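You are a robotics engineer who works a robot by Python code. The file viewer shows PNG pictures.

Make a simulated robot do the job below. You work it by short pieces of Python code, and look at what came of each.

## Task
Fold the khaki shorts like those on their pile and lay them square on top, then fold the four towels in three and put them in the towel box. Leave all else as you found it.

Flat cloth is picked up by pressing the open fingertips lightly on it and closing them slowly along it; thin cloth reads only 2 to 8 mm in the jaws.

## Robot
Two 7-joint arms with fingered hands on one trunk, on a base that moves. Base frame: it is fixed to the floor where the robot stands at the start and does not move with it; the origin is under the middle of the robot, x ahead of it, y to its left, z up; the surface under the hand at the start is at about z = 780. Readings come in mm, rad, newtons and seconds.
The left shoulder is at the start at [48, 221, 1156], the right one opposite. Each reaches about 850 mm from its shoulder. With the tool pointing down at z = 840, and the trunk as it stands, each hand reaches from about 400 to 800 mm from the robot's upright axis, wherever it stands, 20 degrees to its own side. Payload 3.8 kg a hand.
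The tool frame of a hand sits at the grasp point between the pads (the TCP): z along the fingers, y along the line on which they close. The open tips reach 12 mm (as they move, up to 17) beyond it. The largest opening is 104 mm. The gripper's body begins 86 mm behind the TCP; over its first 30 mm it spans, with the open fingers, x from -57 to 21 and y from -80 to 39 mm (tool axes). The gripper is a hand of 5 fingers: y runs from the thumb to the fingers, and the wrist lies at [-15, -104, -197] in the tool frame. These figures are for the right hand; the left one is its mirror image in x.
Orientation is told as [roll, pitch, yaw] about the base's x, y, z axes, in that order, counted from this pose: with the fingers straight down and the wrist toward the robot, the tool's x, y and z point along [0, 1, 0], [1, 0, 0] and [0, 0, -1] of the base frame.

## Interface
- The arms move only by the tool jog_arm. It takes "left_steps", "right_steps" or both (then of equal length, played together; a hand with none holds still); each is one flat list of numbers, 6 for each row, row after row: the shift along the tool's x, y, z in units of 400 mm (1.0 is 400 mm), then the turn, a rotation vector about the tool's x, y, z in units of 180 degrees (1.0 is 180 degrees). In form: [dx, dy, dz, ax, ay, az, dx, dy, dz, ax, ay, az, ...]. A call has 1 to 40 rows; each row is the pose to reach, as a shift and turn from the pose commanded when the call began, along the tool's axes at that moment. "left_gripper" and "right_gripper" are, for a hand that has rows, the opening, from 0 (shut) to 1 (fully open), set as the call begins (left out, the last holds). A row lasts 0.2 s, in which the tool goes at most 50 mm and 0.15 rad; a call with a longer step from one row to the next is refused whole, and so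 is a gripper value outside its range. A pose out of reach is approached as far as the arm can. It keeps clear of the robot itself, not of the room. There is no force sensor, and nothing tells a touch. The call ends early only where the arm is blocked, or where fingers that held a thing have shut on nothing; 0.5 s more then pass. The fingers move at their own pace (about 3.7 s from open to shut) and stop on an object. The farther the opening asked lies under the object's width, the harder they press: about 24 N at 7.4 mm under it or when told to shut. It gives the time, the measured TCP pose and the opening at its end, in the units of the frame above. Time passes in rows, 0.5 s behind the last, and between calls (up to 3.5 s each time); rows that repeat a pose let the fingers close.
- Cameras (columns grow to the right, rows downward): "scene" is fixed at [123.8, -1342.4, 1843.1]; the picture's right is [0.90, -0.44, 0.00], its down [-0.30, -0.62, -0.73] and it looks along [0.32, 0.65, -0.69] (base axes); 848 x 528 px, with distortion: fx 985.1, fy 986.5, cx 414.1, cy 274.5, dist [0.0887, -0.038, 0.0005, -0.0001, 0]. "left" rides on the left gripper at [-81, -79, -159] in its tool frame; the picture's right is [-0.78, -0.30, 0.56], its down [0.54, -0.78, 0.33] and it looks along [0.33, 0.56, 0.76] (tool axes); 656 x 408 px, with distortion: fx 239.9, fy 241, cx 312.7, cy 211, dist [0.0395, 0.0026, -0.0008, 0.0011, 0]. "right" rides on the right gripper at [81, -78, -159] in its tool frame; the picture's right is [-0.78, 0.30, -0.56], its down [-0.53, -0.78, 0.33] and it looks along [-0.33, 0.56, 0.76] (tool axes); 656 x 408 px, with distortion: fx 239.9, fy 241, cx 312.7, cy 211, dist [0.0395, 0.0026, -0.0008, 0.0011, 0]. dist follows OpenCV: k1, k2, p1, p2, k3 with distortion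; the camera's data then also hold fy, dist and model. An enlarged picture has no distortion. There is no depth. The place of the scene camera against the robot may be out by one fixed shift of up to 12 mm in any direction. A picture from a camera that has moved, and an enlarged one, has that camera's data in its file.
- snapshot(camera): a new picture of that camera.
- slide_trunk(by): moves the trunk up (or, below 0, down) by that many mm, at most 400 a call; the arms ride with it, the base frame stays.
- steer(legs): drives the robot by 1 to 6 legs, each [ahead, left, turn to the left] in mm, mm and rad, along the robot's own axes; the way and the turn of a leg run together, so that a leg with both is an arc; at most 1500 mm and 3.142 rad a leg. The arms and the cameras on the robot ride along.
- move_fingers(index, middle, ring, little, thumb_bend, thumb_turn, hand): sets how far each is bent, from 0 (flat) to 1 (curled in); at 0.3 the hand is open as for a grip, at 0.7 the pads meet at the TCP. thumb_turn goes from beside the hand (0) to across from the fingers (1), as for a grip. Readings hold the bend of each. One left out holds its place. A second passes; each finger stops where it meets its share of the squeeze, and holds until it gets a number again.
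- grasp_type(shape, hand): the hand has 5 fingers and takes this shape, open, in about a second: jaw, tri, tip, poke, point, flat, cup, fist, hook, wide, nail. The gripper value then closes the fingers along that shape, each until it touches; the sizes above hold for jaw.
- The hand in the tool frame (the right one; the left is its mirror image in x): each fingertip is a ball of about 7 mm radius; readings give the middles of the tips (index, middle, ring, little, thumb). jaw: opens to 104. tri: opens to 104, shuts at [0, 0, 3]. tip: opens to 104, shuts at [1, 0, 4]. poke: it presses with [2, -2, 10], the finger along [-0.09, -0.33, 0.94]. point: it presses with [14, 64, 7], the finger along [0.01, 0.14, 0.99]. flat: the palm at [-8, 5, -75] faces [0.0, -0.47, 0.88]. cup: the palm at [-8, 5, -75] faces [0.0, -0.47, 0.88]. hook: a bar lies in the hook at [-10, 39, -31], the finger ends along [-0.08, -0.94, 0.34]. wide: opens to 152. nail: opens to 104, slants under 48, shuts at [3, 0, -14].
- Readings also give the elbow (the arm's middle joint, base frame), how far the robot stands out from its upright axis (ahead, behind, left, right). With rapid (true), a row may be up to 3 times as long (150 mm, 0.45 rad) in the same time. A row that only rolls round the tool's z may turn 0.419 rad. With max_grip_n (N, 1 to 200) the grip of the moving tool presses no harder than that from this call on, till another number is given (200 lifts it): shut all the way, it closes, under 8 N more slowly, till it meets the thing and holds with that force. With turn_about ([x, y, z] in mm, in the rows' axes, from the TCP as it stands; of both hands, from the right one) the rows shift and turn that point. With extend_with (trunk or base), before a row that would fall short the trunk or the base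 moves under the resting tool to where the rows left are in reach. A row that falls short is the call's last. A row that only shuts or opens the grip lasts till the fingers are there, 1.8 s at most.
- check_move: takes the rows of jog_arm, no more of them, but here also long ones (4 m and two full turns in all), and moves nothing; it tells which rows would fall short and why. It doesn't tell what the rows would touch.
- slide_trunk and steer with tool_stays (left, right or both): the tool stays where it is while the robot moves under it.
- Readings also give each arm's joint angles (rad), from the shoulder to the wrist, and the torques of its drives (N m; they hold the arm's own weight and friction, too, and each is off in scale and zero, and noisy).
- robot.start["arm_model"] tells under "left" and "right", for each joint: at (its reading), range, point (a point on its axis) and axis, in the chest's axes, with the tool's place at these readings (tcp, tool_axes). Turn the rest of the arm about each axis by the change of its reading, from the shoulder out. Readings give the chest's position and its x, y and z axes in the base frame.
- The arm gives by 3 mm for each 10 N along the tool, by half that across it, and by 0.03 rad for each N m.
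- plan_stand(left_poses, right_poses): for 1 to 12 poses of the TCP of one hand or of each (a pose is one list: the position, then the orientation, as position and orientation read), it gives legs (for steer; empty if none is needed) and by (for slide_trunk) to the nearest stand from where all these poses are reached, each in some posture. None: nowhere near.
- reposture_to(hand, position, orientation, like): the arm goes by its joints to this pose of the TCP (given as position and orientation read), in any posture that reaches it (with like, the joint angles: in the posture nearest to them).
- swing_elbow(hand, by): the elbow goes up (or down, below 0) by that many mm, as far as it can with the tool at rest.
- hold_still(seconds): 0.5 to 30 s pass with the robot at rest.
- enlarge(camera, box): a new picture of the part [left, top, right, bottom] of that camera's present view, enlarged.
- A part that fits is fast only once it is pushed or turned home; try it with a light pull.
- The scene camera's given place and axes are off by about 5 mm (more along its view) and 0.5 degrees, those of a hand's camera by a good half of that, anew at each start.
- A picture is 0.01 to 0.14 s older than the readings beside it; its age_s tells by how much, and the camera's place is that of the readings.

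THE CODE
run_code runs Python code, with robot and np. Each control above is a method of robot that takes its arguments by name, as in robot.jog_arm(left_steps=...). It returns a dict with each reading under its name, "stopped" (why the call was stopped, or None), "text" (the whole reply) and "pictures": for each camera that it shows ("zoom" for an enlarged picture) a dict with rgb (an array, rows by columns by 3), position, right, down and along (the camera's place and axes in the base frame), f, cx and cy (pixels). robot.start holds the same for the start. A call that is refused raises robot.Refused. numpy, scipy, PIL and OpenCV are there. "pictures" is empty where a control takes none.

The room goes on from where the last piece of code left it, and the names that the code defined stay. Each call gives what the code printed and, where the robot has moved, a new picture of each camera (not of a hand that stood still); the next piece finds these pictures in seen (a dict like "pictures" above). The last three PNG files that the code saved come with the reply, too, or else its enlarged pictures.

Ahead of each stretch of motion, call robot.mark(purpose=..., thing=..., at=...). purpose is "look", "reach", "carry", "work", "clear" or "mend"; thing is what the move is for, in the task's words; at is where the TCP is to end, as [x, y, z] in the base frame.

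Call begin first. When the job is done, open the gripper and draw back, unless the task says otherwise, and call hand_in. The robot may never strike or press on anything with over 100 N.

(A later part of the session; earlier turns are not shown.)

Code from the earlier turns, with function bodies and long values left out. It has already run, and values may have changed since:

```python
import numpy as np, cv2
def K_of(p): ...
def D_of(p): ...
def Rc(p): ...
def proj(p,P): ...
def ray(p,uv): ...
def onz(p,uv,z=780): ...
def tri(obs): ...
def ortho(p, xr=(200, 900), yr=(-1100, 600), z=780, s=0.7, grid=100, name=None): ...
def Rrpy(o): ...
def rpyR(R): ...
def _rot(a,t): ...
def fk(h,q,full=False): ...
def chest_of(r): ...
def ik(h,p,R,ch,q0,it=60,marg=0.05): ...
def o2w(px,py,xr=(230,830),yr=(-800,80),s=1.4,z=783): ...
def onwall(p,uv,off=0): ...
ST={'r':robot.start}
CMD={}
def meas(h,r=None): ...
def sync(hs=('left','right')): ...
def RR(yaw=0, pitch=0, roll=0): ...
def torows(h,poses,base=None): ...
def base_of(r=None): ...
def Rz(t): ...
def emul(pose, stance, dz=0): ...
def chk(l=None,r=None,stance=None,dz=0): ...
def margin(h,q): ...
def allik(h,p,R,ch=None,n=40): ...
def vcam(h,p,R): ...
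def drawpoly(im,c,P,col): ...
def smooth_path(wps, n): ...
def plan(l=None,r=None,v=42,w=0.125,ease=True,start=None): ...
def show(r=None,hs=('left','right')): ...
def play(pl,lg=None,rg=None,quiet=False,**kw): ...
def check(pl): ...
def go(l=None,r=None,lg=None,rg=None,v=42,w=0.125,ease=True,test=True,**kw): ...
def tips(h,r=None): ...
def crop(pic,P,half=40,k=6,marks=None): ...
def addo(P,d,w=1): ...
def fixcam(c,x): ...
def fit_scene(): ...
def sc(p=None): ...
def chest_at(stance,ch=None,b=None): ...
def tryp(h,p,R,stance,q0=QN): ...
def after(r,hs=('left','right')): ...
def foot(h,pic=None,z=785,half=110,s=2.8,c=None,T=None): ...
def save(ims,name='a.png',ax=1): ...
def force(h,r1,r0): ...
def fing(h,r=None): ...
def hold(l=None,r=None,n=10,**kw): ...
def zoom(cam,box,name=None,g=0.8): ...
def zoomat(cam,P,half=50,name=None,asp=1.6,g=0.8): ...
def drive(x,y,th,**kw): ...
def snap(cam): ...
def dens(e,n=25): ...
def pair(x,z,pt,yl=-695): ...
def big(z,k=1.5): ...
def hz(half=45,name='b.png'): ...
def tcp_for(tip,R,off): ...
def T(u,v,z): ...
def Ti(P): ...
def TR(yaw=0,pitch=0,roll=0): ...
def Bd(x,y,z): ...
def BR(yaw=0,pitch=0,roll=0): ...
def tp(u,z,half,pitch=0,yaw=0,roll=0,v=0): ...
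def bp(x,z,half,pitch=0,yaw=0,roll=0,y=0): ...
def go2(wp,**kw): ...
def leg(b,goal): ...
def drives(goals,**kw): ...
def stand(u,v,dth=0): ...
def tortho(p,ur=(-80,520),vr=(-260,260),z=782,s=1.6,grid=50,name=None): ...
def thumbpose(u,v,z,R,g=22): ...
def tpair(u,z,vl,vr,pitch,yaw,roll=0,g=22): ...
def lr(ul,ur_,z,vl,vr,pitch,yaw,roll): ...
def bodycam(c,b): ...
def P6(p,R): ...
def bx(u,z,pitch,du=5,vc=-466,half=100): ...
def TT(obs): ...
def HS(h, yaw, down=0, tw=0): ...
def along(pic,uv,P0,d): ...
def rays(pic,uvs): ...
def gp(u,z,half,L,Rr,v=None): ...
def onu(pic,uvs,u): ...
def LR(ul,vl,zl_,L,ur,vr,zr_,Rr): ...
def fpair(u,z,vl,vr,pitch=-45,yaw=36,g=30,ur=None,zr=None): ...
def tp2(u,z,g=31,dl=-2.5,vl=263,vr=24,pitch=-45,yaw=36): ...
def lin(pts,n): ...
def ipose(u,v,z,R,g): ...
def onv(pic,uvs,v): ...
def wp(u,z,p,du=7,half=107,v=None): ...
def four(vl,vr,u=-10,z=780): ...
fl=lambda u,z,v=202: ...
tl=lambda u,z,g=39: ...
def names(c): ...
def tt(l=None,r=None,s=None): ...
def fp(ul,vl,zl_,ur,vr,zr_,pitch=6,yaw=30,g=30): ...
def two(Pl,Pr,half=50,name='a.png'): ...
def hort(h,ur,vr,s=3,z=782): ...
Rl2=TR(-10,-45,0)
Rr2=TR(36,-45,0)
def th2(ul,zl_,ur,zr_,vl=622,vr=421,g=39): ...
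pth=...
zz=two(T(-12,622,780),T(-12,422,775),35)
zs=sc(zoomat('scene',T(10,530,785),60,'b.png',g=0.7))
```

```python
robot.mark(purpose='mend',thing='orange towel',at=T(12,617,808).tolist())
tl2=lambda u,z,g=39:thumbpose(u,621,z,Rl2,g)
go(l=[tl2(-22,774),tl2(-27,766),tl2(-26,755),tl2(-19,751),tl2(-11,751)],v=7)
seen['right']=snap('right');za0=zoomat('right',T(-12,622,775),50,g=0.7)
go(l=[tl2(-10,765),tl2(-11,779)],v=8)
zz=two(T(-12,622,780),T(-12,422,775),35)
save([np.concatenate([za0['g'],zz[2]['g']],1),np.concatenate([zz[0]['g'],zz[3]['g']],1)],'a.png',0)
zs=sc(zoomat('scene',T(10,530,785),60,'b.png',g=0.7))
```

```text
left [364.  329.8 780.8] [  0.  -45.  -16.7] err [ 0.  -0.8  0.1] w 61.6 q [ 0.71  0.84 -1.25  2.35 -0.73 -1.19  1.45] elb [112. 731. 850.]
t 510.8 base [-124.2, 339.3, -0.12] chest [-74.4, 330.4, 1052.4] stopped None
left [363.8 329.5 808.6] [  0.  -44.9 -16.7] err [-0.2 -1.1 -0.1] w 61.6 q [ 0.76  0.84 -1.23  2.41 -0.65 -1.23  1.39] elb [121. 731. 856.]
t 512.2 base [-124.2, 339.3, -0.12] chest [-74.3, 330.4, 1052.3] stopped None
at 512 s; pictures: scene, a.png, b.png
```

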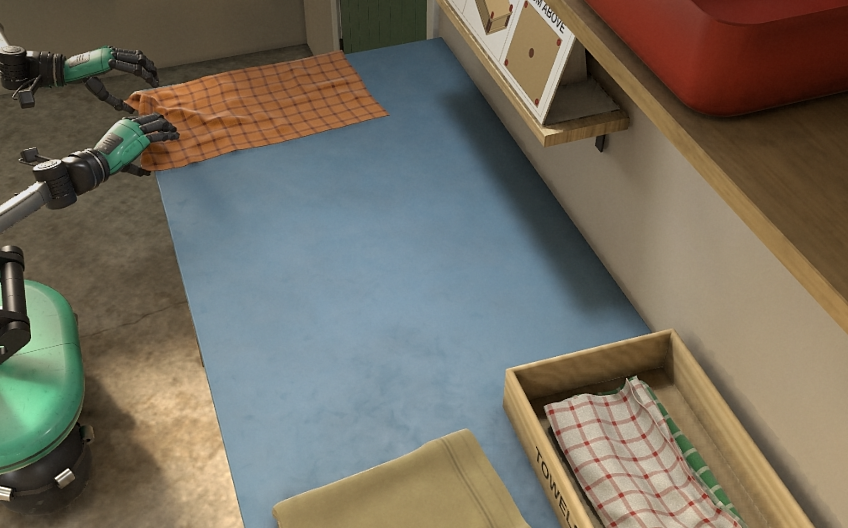

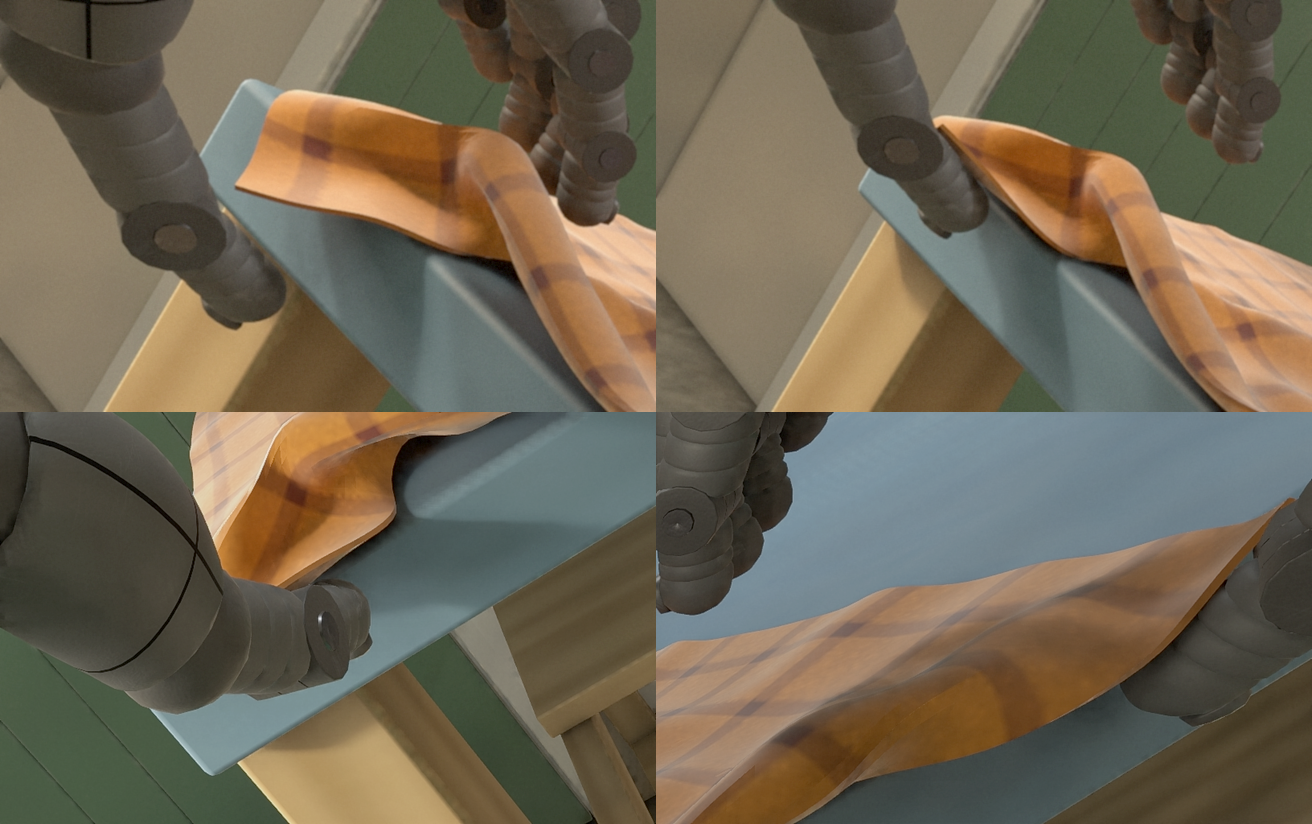

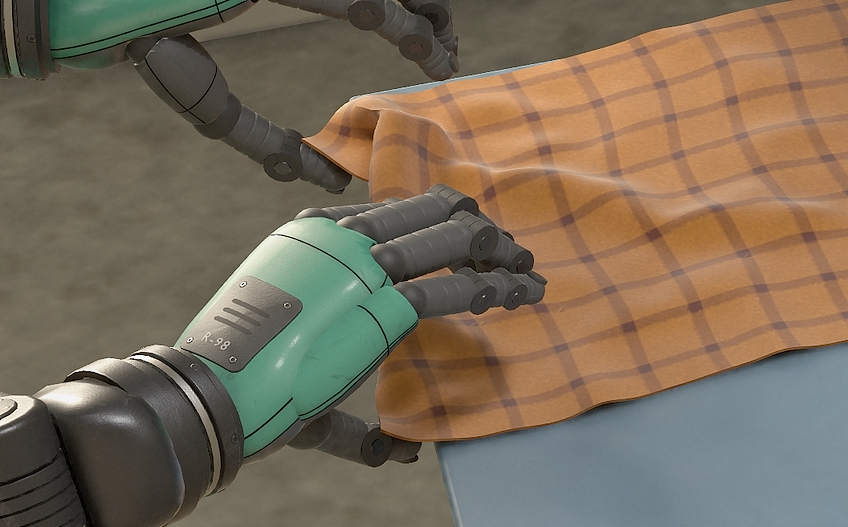

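```python
robot.mark(purpose='work',thing='orange towel',at=T(-9,525,795).tolist())
eL=thumbpose(-9,624,789,Rl2,8);eR=thumbpose(-13,425,786,Rr2,8)
cl,cr=CMD['left'],CMD['right']
N_=12
pl={'left':[(cl[0]+(eL[0]-cl[0])*min(1,(i+1)/10.5),Rl2) for i in range(N_)],'right':[(cr[0]+(eR[0]-cr[0])*min(1,(i+1)/10.5),Rr2) for i in range(N_)]}
play(pl,lg=0,rg=0)
zz=two(T(-8,622,792),T(-10,425,790),30)
zs=sc(zoomat('scene',T(10,530,785),60,'b.png',g=0.7))
```

```text
left [345.3 338.6 796.6] [  0.  -44.9 -16.7] err [-0.  -1.1 -0.2] w 0.0 q [ 0.7   0.88 -1.26  2.44 -0.73 -1.24  1.43] elb [107. 741. 857.]
right [318.3 144.9 793.7] [  0.1 -45.   29.3] err [ 0.8 -0.4 -0.1] w 0.0 q [ 0.03  1.43 -0.44  2.39 -1.15 -0.36  2.17] elb [ -84. -180.  983.]
t 515.1 base [-124.2, 339.3, -0.12] chest [-74.4, 330.4, 1052.3] stopped None
at 516 s; pictures: scene, right, left, a.png, b.png
```

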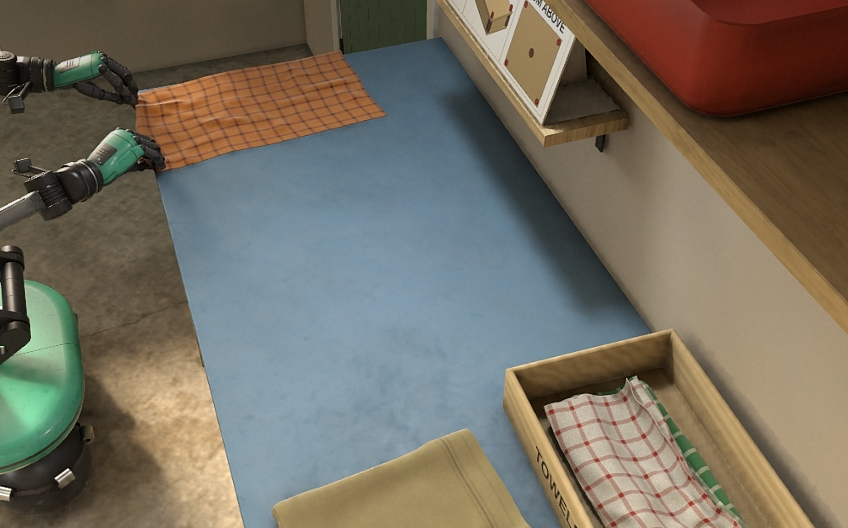

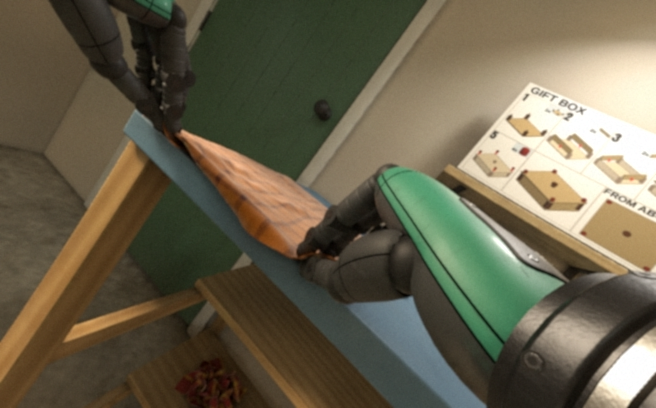

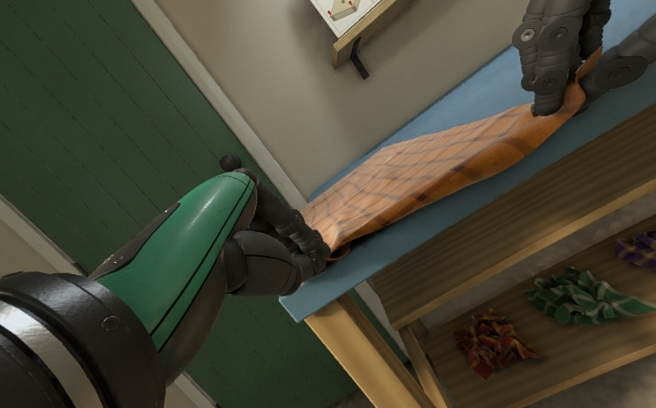

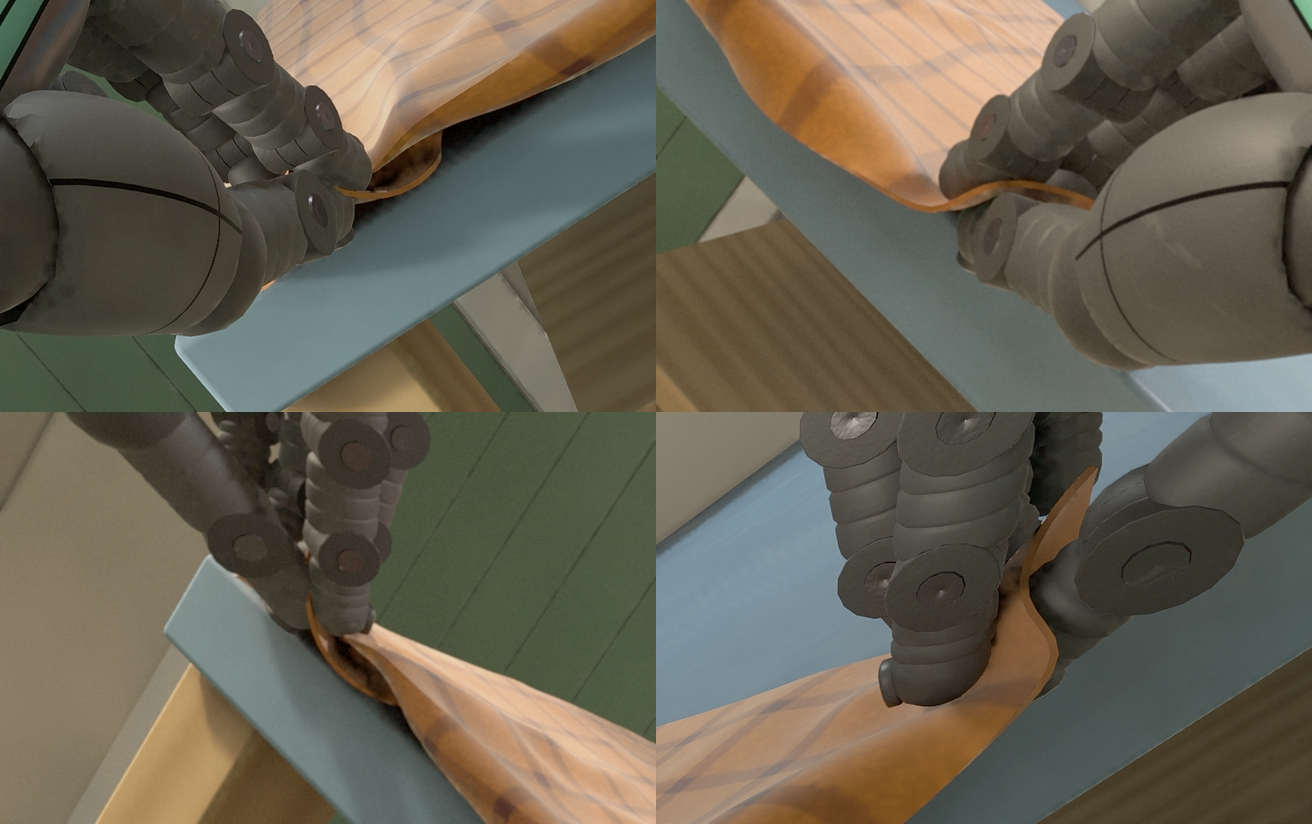

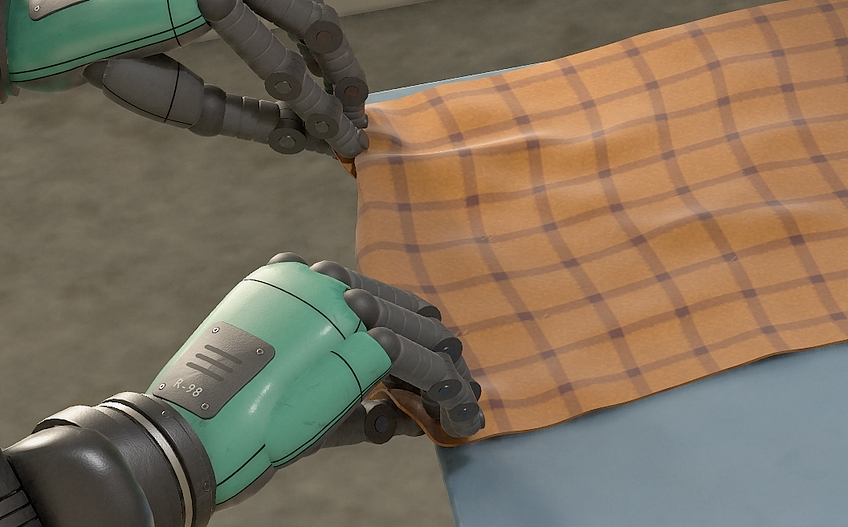

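```python
go2([LR(5,626,830,(-14,-37,-6),3,424,830,(30,-37,6)),LR(35,630,900,(-16,-20,-16),35,420,900,(18,-20,13))],v=22)
zz=two(T(35,630,890),T(35,420,890),35)
zs=sc(zoomat('scene',T(50,530,850),75,'b.png',g=0.7))
```

```text
Traceback (most recent call last):
  File "code261", line 1, in <module>
    go2([LR(5,626,830,(-14,-37,-6),3,424,830,(30,-37,6)),LR(35,630,900,(-16,-20,-16),35,420,900,(18,-20,13))],v=22)
    ~~~^^^^^^^^^^^^^^^^^^^^^^^^^^^^^^^^^^^^^^^^^^^^^^^^^^^^^^^^^^^^^^^^^^^^^^^^^^^^^^^^^^^^^^^^^^^^^^^^^^^^^^^^^^^^
  File "code76", line 12, in go2
    def go2(wp,**kw): return go(l=[w[0] for w in wp],r=[w[1] for w in wp],**kw)
                             ~~^^^^^^^^^^^^^^^^^^^^^^^^^^^^^^^^^^^^^^^^^^^^^^^^
  File "code11", line 56, in go
    if 'every row is in reach' not in rr['text']: raise RuntimeError(rr['text'])
                                                  ^^^^^^^^^^^^^^^^^^^^^^^^^^^^^^
RuntimeError: left hand would fall short: row 3, 4, 5 (row 3: joint 4 at its end (1 is at the shoulder); short by 18.0 mm and 0.105 rad; another posture of the arm reaches the last pose; with extend_with the robot looks for a place from which the rows are in reach)
left fingertips at the last pose, as now bent (base frame): [[387.0, 333.0, 899.0], [394.0, 348.0, 894.0], [399.0, 364.0, 892.0], [405.0, 381.0, 900.0], [384.0, 342.0, 895.0]]
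right fingertips at the last pose, as now bent (base frame): [[364.0, 141.0, 898.0], [369.0, 124.0, 894.0], [369.0, 106.0, 894.0], [372.0, 90.0, 902.0], [357.0, 131.0, 894.0]]
at 516 s; pictures: scene
```

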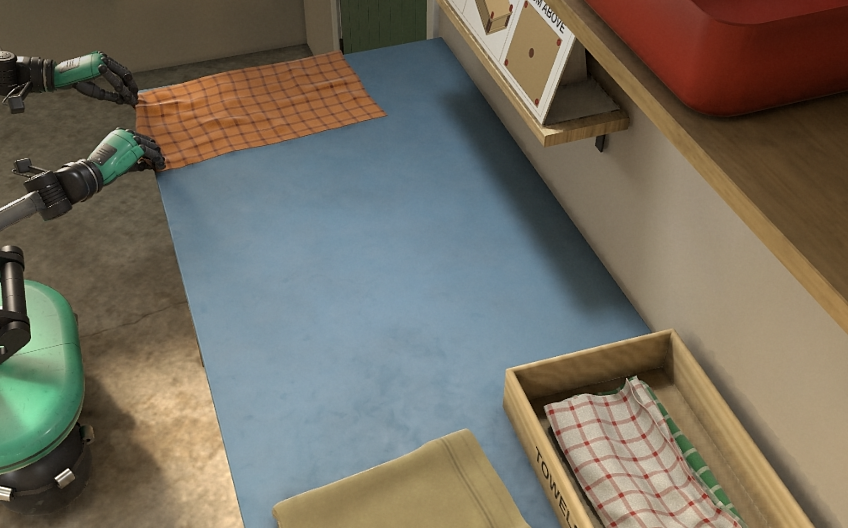

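```python
r_=robot.slide_trunk(by=100);ST['r']=r_;print(r_['stopped']);sync();show()
print(Ti(CMD['left'][0]),Ti(CMD['right'][0]))
go2([LR(45,630,935,(-16,-20,-16),45,420,935,(18,-20,13))],v=22)
zz=two(T(45,630,925),T(45,420,925),35)
zs=sc(zoomat('scene',T(50,530,870),75,'b.png',g=0.7))
```

```text
None
left [345.4 339.1 895.5] [  0.4 -45.3 -17. ] err [0. 0. 0.] w 0.0 q [ 0.04  0.53 -0.68  2.31 -0.73 -0.83  1.02] elb [-36. 682. 893.]
right [317.9 145.4 892.2] [  0.1 -44.7  29.3] err [0. 0. 0.] w 0.0 q [-0.1   1.1  -0.32  2.26 -0.36 -0.12  1.24] elb [-137. -143. 1013.]
t 518.0 base [-124.3, 339.3, -0.12] chest [-114.1, 335.0, 1160.3] stopped None
[[ -5.38505602 622.8437775  895.5       ]] [[ -9.75675884 427.25024945 892.2       ]]
left [396.4 339.8 936.1] [-16.3 -19.7 -22.7] err [ 0.1 -0.4  1.1] w 0.0 q [ 0.56  0.7  -0.57  2.17  0.57 -1.03  0.68] elb [ 91. 711. 955.]
right [371.4 131.2 935.9] [ 12.9 -20.2  11.1] err [-0.  -0.5  0.9] w 0.0 q [ 0.91  1.22 -0.97  2.18  0.77 -0.66  0.86] elb [ -34. -164. 1079.]
t 519.9 base [-124.2, 339.3, -0.12] chest [-114.8, 335.3, 1161.0] stopped None
at 521 s; pictures: scene, right, left, a.png, b.png
```

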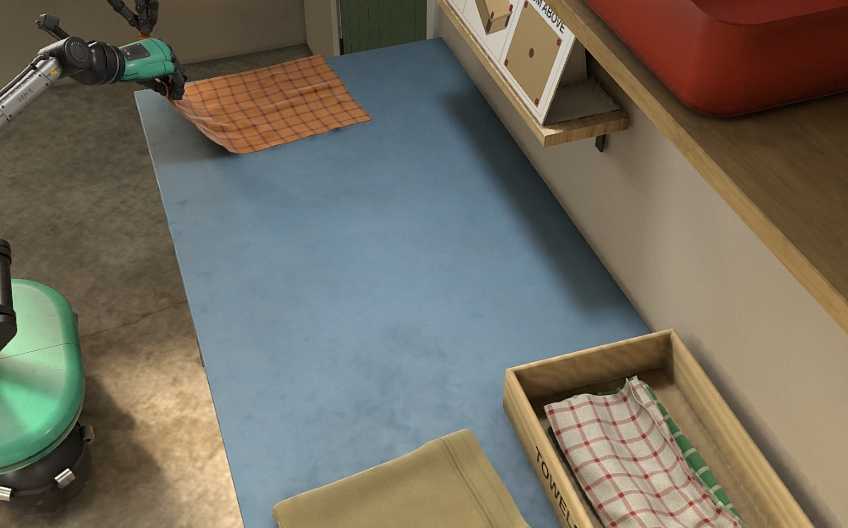

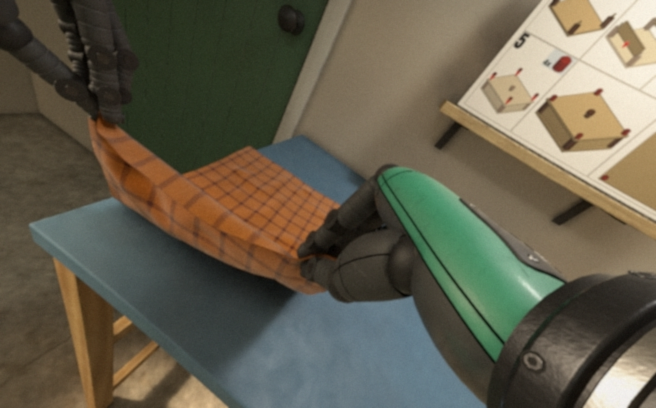

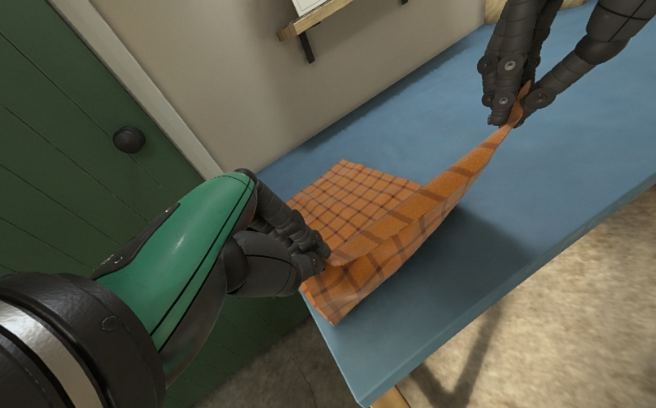

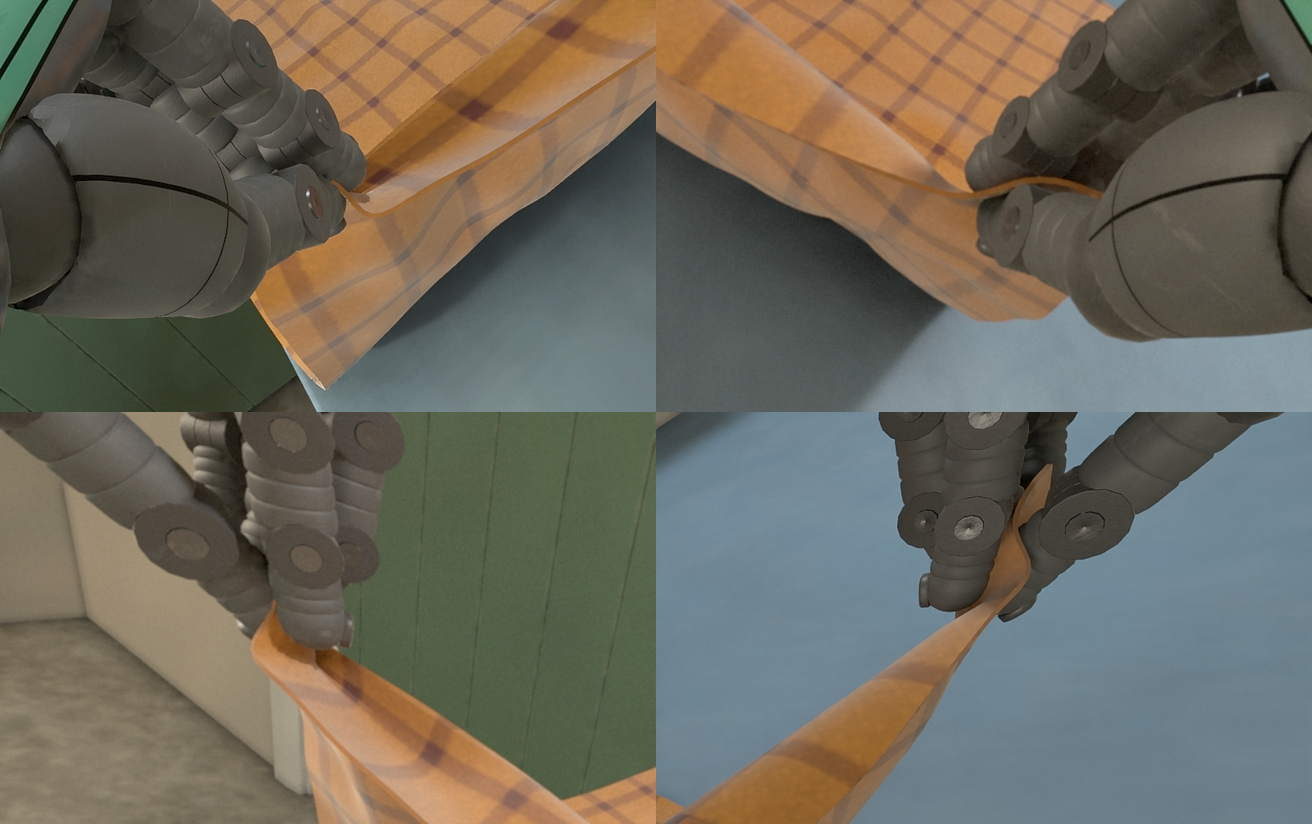

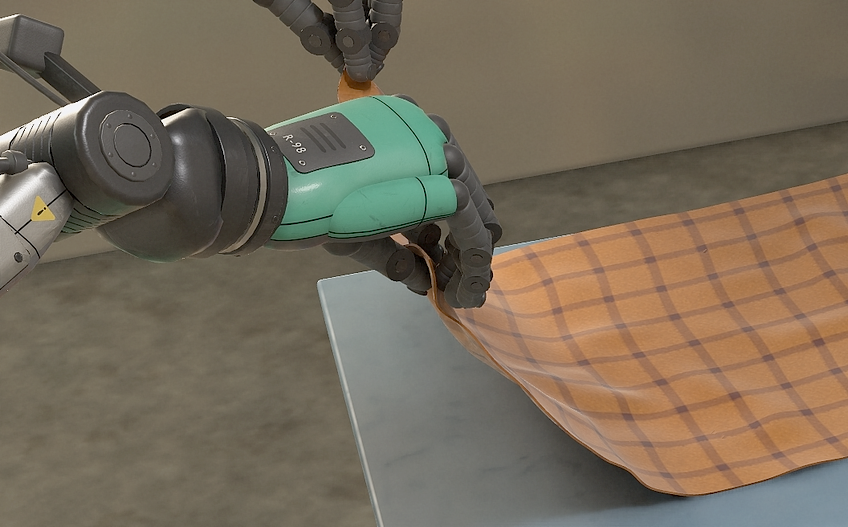

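```python
robot.mark(purpose='work',thing='orange towel',at=T(10,545,1268).tolist())
go2([LR(48,650,1050,(-14,-16,-20),48,424,1050,(16,-16,13)),LR(30,662,1170,(-14,-18,-20),30,433,1170,(16,-18,13)),LR(15,668,1268,(-14,-22,-20),15,439,1268,(16,-22,13))],v=34)
zz=two(T(15,668,1255),T(15,439,1255),35)
```

```text
left [ 371.9  379.5 1269. ] [-20.6 -21.7 -21. ] err [ 0.9 -2.   1. ] w 0.0 q [ 1.41  0.58 -0.35  2.    1.12 -1.69  0.76] elb [ 215.  671. 1109.]
right [ 342.   156.3 1268.9] [ 12.9 -22.2   9.1] err [-1.9  2.2  0.9] w 0.0 q [ 1.68  0.92 -0.71  2.02  1.34 -1.45  0.79] elb [  65. -130. 1173.]
t 524.0 base [-124.2, 339.3, -0.12] chest [-114.0, 335.2, 1159.8] stopped None
at 524 s; pictures: scene, right, left, a.png
```

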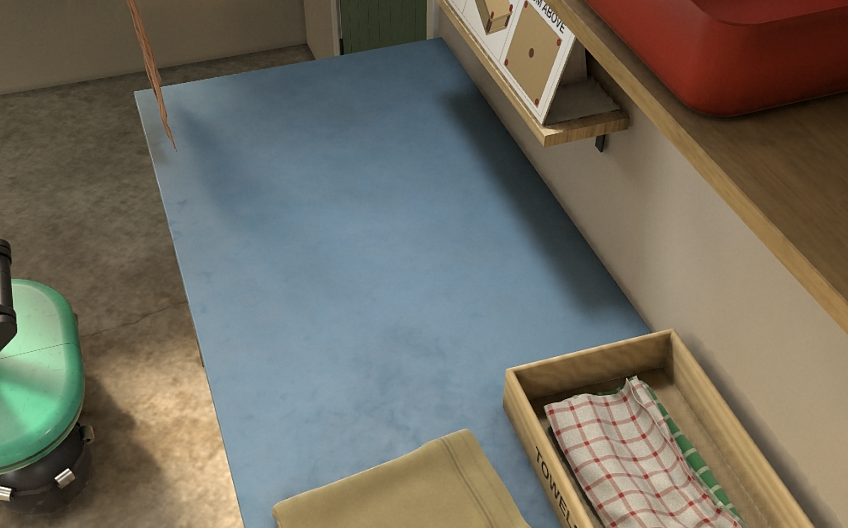

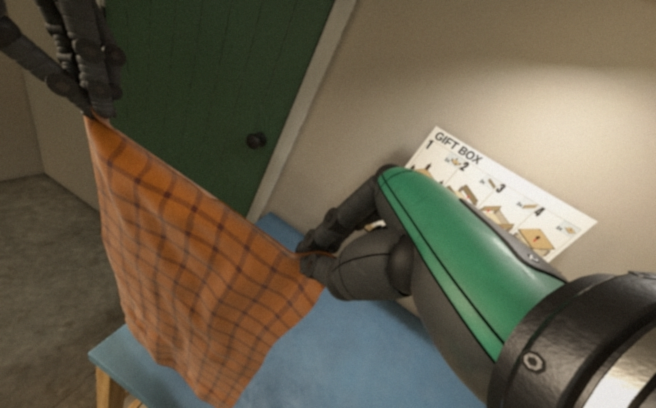

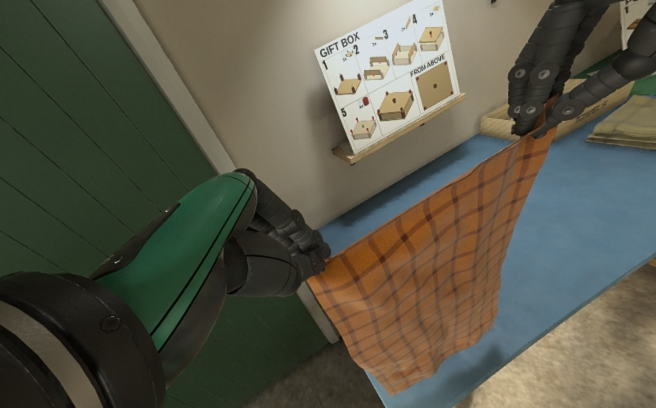

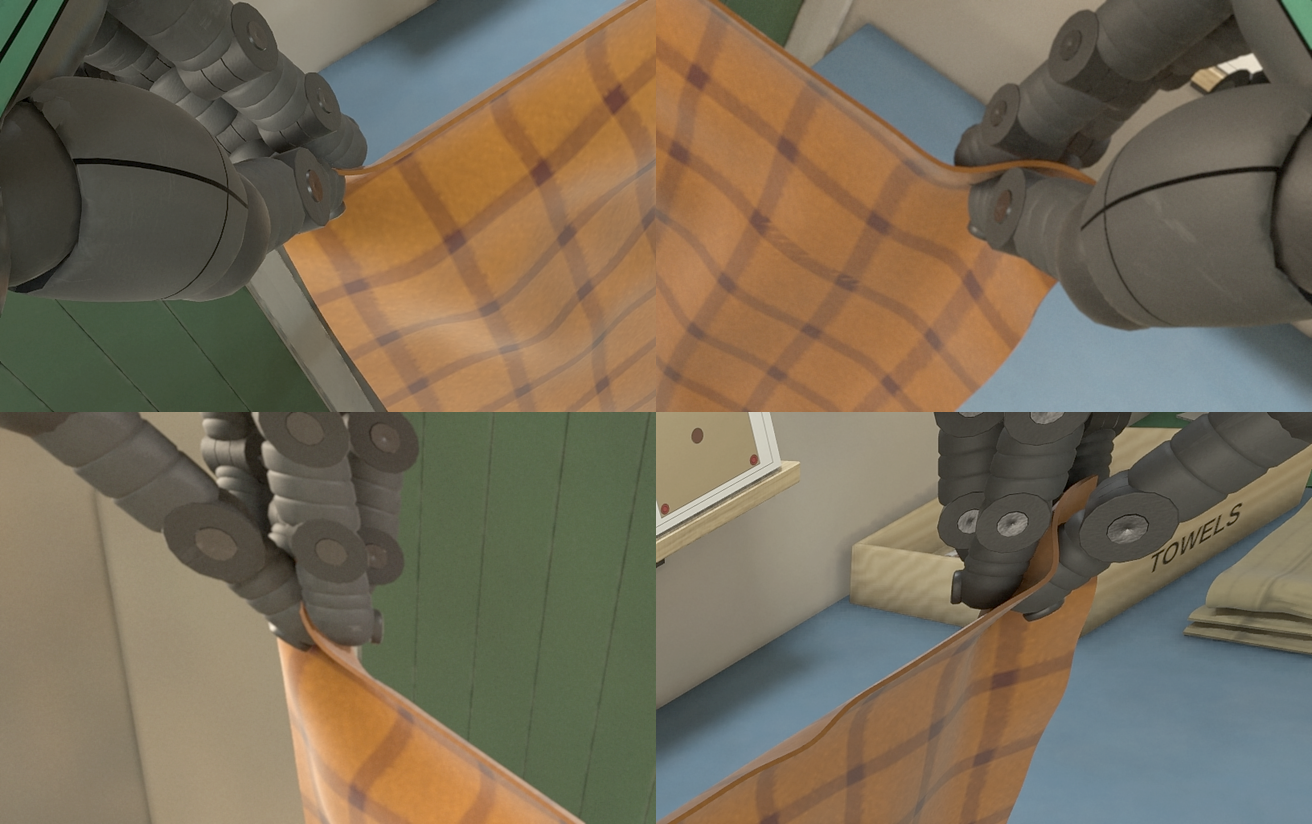

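```python
robot.mark(purpose='carry',thing='orange towel',at=T(-72,135,1120).tolist())
drives([stand(-545,140)]); sync()
pl_=Ti(CMD['left'][0])[0];pr_=Ti(CMD['right'][0])[0];print(pl_,pr_)
VC=float((pl_[1]+pr_[1])/2)
L_=(-14,-10,-20);R_=(16,-10,13)
go2([gp(-70,1120,112.5,L_,R_)],v=28)
zs=sc(zoom('scene',[0,60,480,420],'b.png',g=0.7))
```

```text
asked [-2.4759e+02 -7.6455e+01 -1.1900e-01] got [-244.0, -79.6, -0.108] None t 528.1
[ -54.60192182  242.54106896 1269.3       ] [ -56.23955878   17.2624456  1268.9       ]
left [ 235.2  -31.7 1120.8] [-20.1 -10.1 -21.1] err [-1.  -0.7  0.8] w 0.0 q [ 1.03  0.69 -0.36  2.19  1.1  -1.62  0.79] elb [  46.  289. 1032.]
right [ 208.9 -252.7 1120.7] [ 12.9 -10.    9.2] err [-0.7  1.7  0.7] w 0.0 q [ 1.43  1.06 -0.81  2.21  1.3  -1.35  0.87] elb [ -84. -566. 1129.]
t 530.1 base [-244.0, -79.6, -0.106] chest [-233.8, -81.9, 1159.2] stopped None
at 530 s; pictures: scene, right, left, b.png
```

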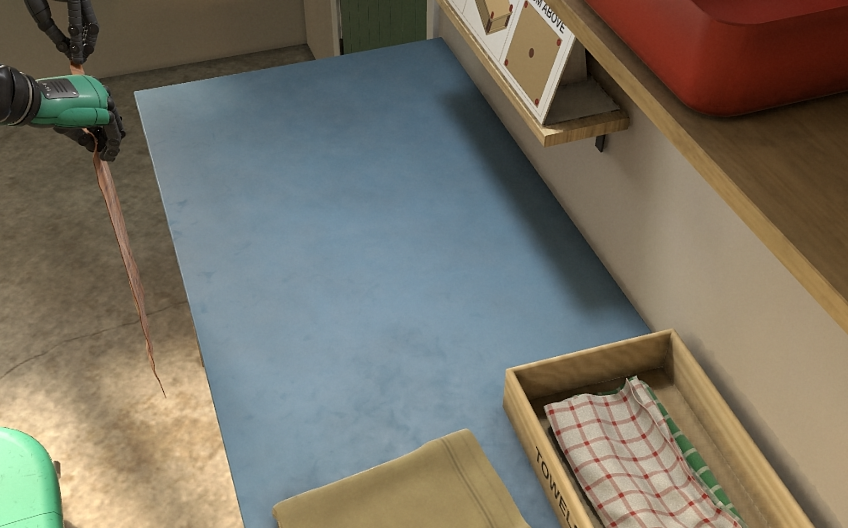

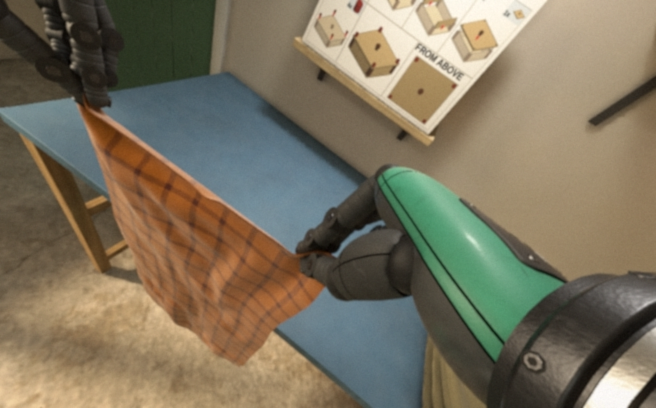

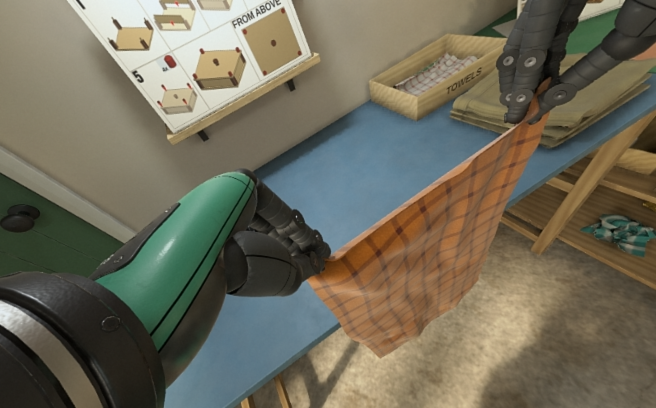

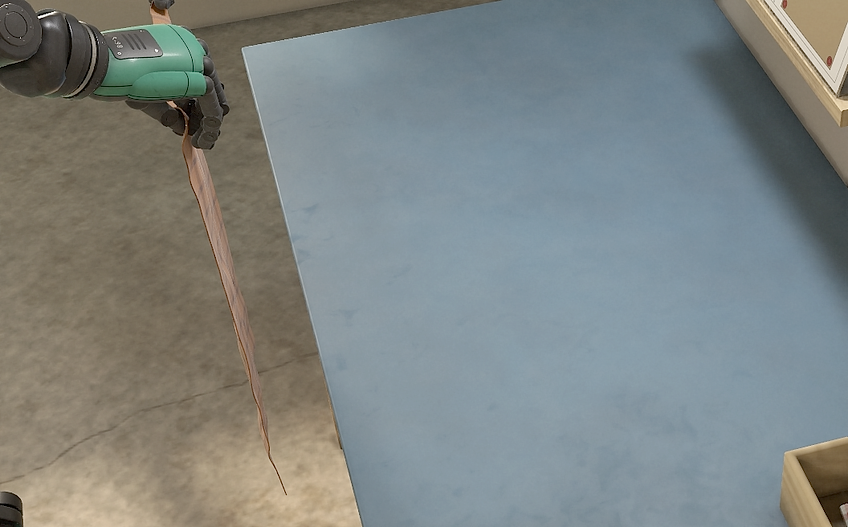

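```python
robot.mark(purpose='work',thing='orange towel',at=T(325,VC,945).tolist())
drives([stand(-370,VC)]); sync()
print(VC,Ti(CMD['left'][0]),Ti(CMD['right'][0]))
L_=(-14,-8,-20);R_=(16,-8,13)
go2([gp(180,1040,112.5,L_,R_),gp(272,967,112.5,L_,R_),gp(322,945,112.5,L_,R_)],v=36)
S_=snap('scene')
a_=sc(zoom('scene',[140,205,300,365],'a.png'))
b=tortho(S_,(-80,420),(-60,340),782,2.0,50,'b.png')
```

```text
asked [ -75.016 -107.203   -0.119] got [-68.9, -109.3, -0.118] None t 532.5
129.90175728048834 [[ 105.08528358  227.64387357 1121.2       ]] [[ 101.69044261    5.27767772 1121.2       ]]
left [625.  -80.4 946.3] [-20.5  -7.8 -21.3] err [-0.4 -3.   1.3] w 0.0 q [ 1.07  0.41 -0.56  1.26  0.95 -1.12  0.22] elb [ 252.  177. 1012.]
right [ 599.4 -297.7  946.6] [13.5 -7.8  9.5] err [0.6 3.1 1.6] w 0.0 q [ 1.31  0.57 -1.04  1.28  1.13 -0.95  0.37] elb [ 179. -499. 1070.]
t 535.0 base [-68.6, -109.4, -0.118] chest [-60.1, -110.3, 1159.2] stopped None
at 535 s; pictures: scene, right, left, a.png, b.png
```

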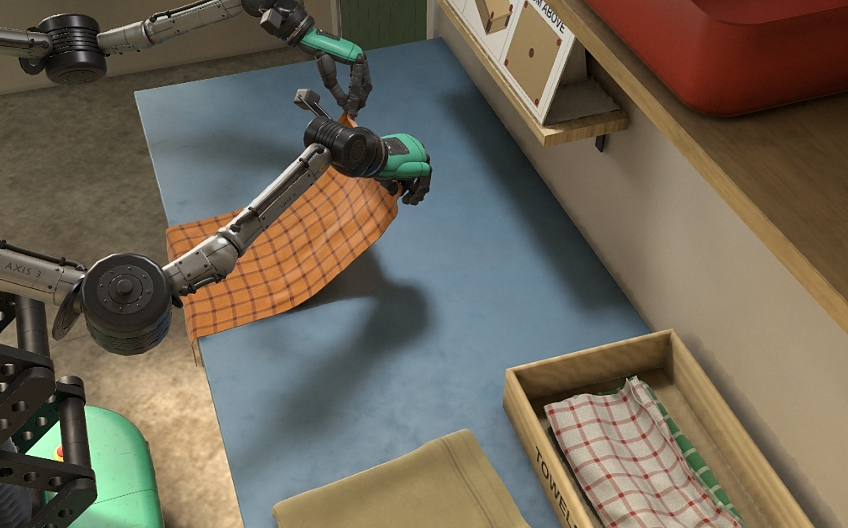

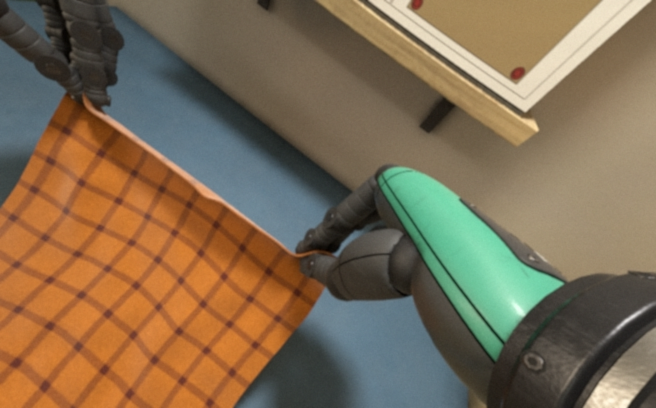

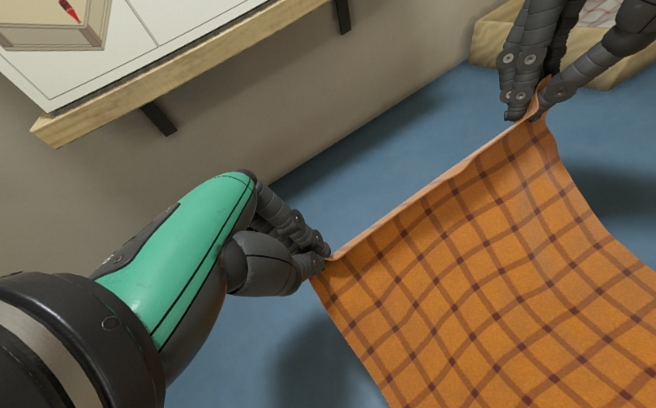

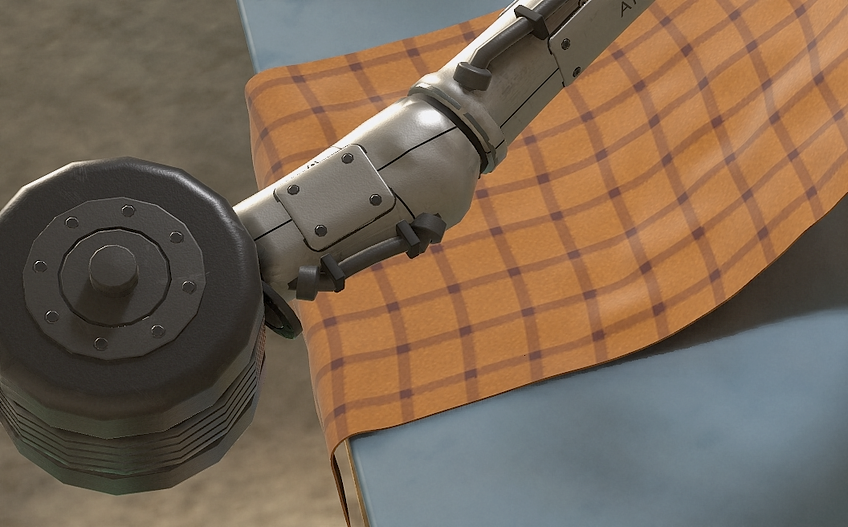

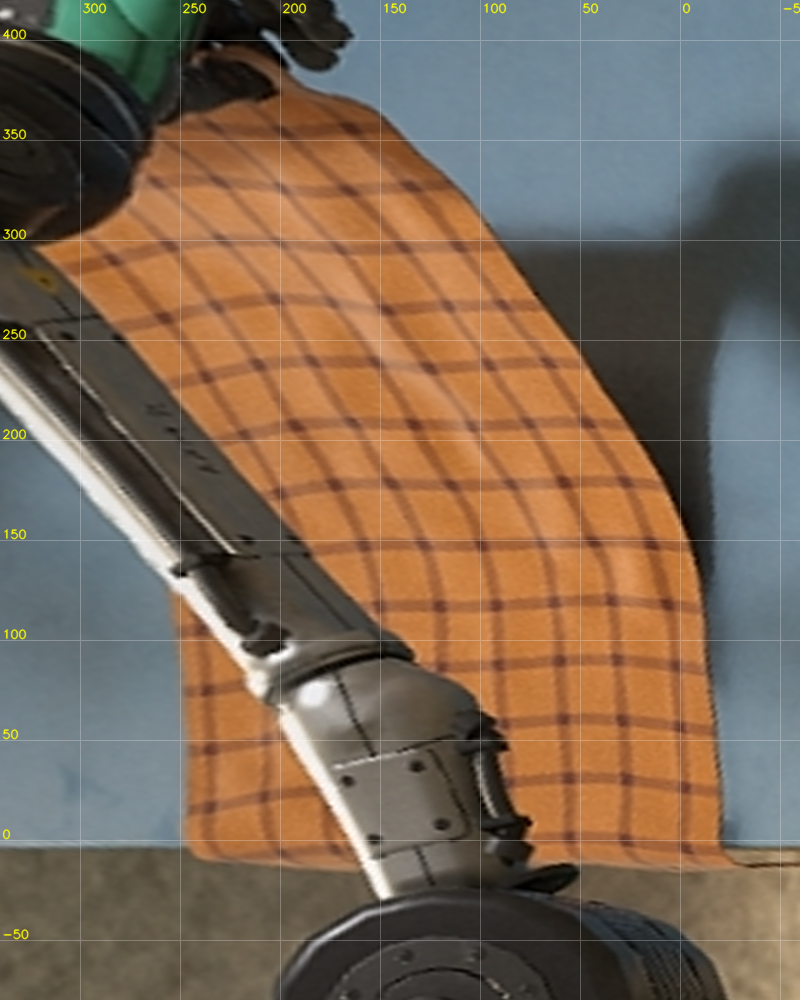

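```python
print(onv(S_,[(196,366)],-21))
VC=123
go2([LR(347,VC+110,945,L_,337,VC-110,945,R_)],v=9)
S_=snap('scene')
a_=sc(zoom('scene',[130,215,310,385],'a.png'))
b=tortho(S_,(-80,420),(-60,340),782,2.0,50,'b.png')
```

```text
[[-13.52665497 -21.         723.23864949]]
left [649.  -91.5 946. ] [-20.4  -7.8 -21. ] err [-0.1 -1.8  1. ] w 0.0 q [ 1.14  0.34 -0.58  1.1   0.95 -1.08  0.17] elb [ 265.  155. 1026.]
right [ 614.1 -304.9  946.2] [13.4 -7.9  9.4] err [0.9 2.1 1.2] w 0.0 q [ 1.33  0.53 -1.03  1.19  1.15 -0.94  0.3 ] elb [ 187. -490. 1072.]
t 536.6 base [-68.6, -109.4, -0.118] chest [-59.9, -110.3, 1159.2] stopped None
at 537 s; pictures: scene, right, left, a.png, b.png
```

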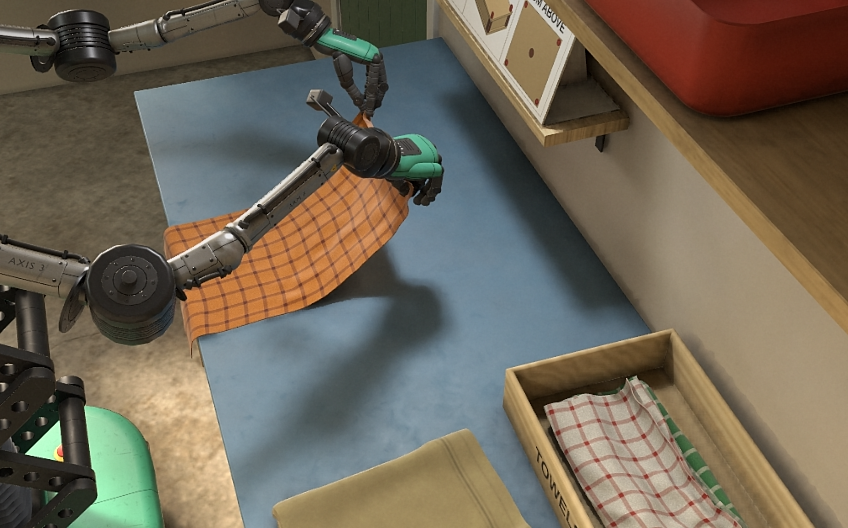

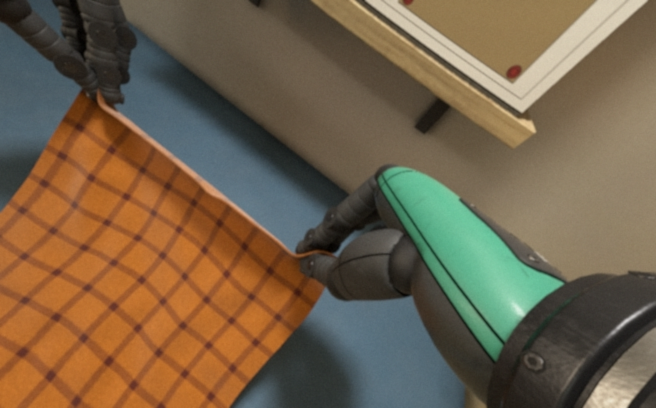

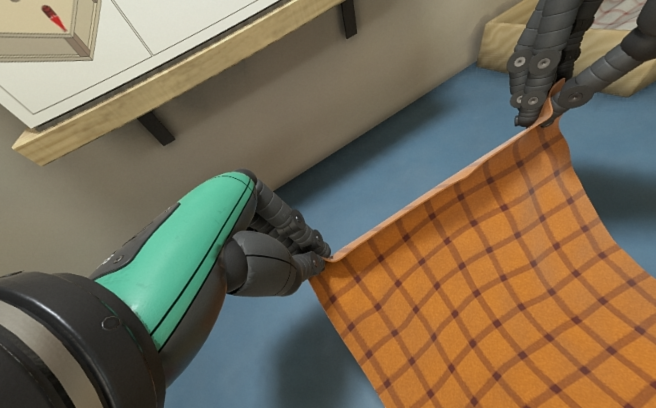

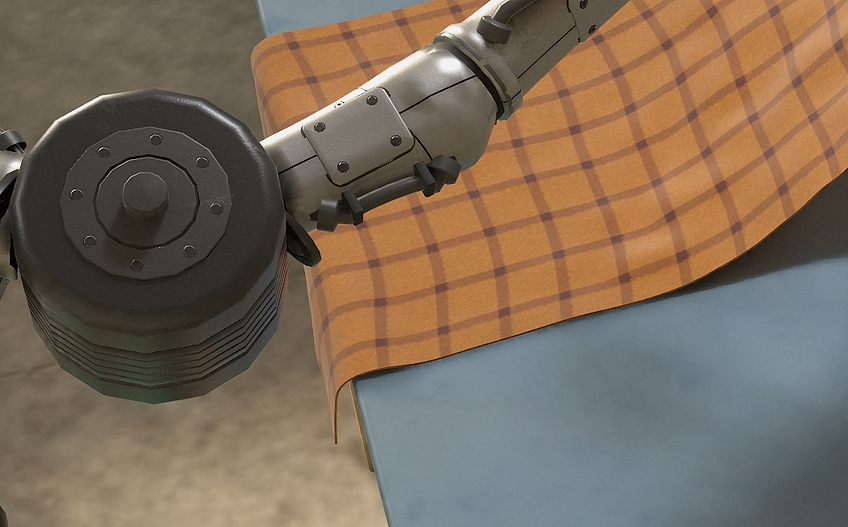

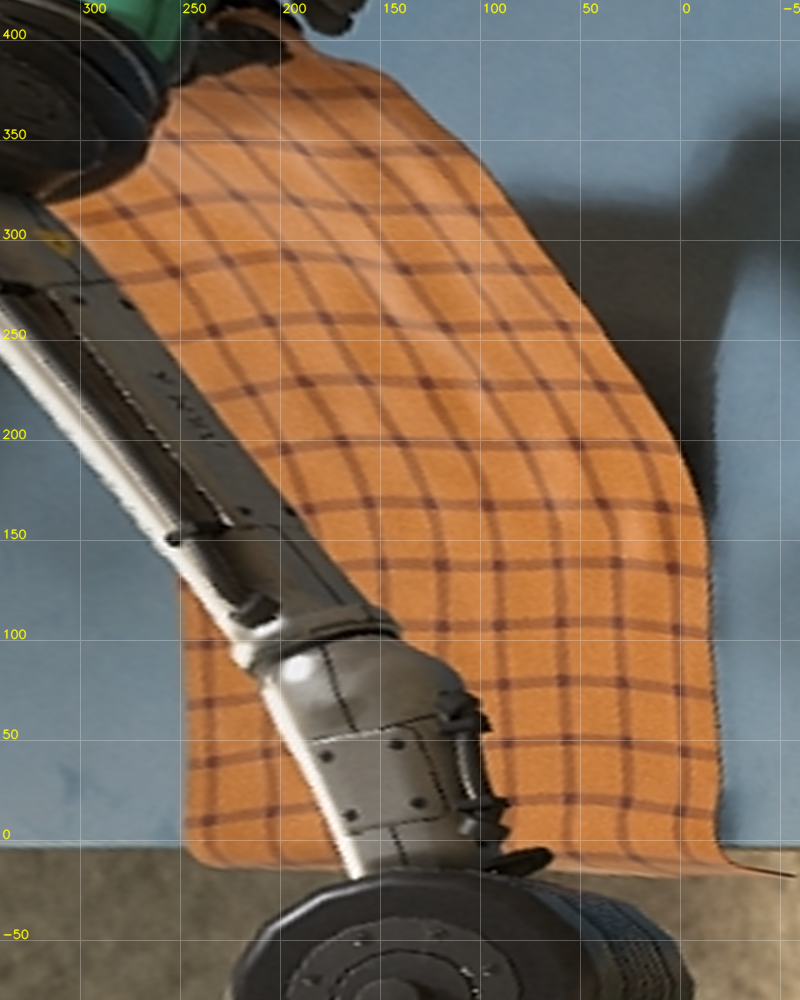

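```python
go2([LR(361,VC+109,945,L_,346,VC-111,945,R_)],v=7)
S_=snap('scene')
a_=sc(zoom('scene',[130,215,310,385],'a.png'))
b=tortho(S_,(-80,420),(-60,340),782,2.0,50,'b.png')
```

```text
left [663.2 -95.1 946. ] [-20.4  -7.9 -21. ] err [ 0.3 -2.7  1. ] w 0.0 q [ 1.19  0.3  -0.58  0.99  0.96 -1.06  0.11] elb [ 272.  142. 1037.]
right [ 623.1 -307.3  946. ] [13.4 -7.9  9.4] err [1.1 1.8 1. ] w 0.0 q [ 1.35  0.5  -1.03  1.12  1.17 -0.93  0.26] elb [ 193. -482. 1075.]
t 538.9 base [-68.6, -109.4, -0.118] chest [-59.9, -110.3, 1159.2] stopped None
at 539 s; pictures: scene, right, left, a.png, b.png
```

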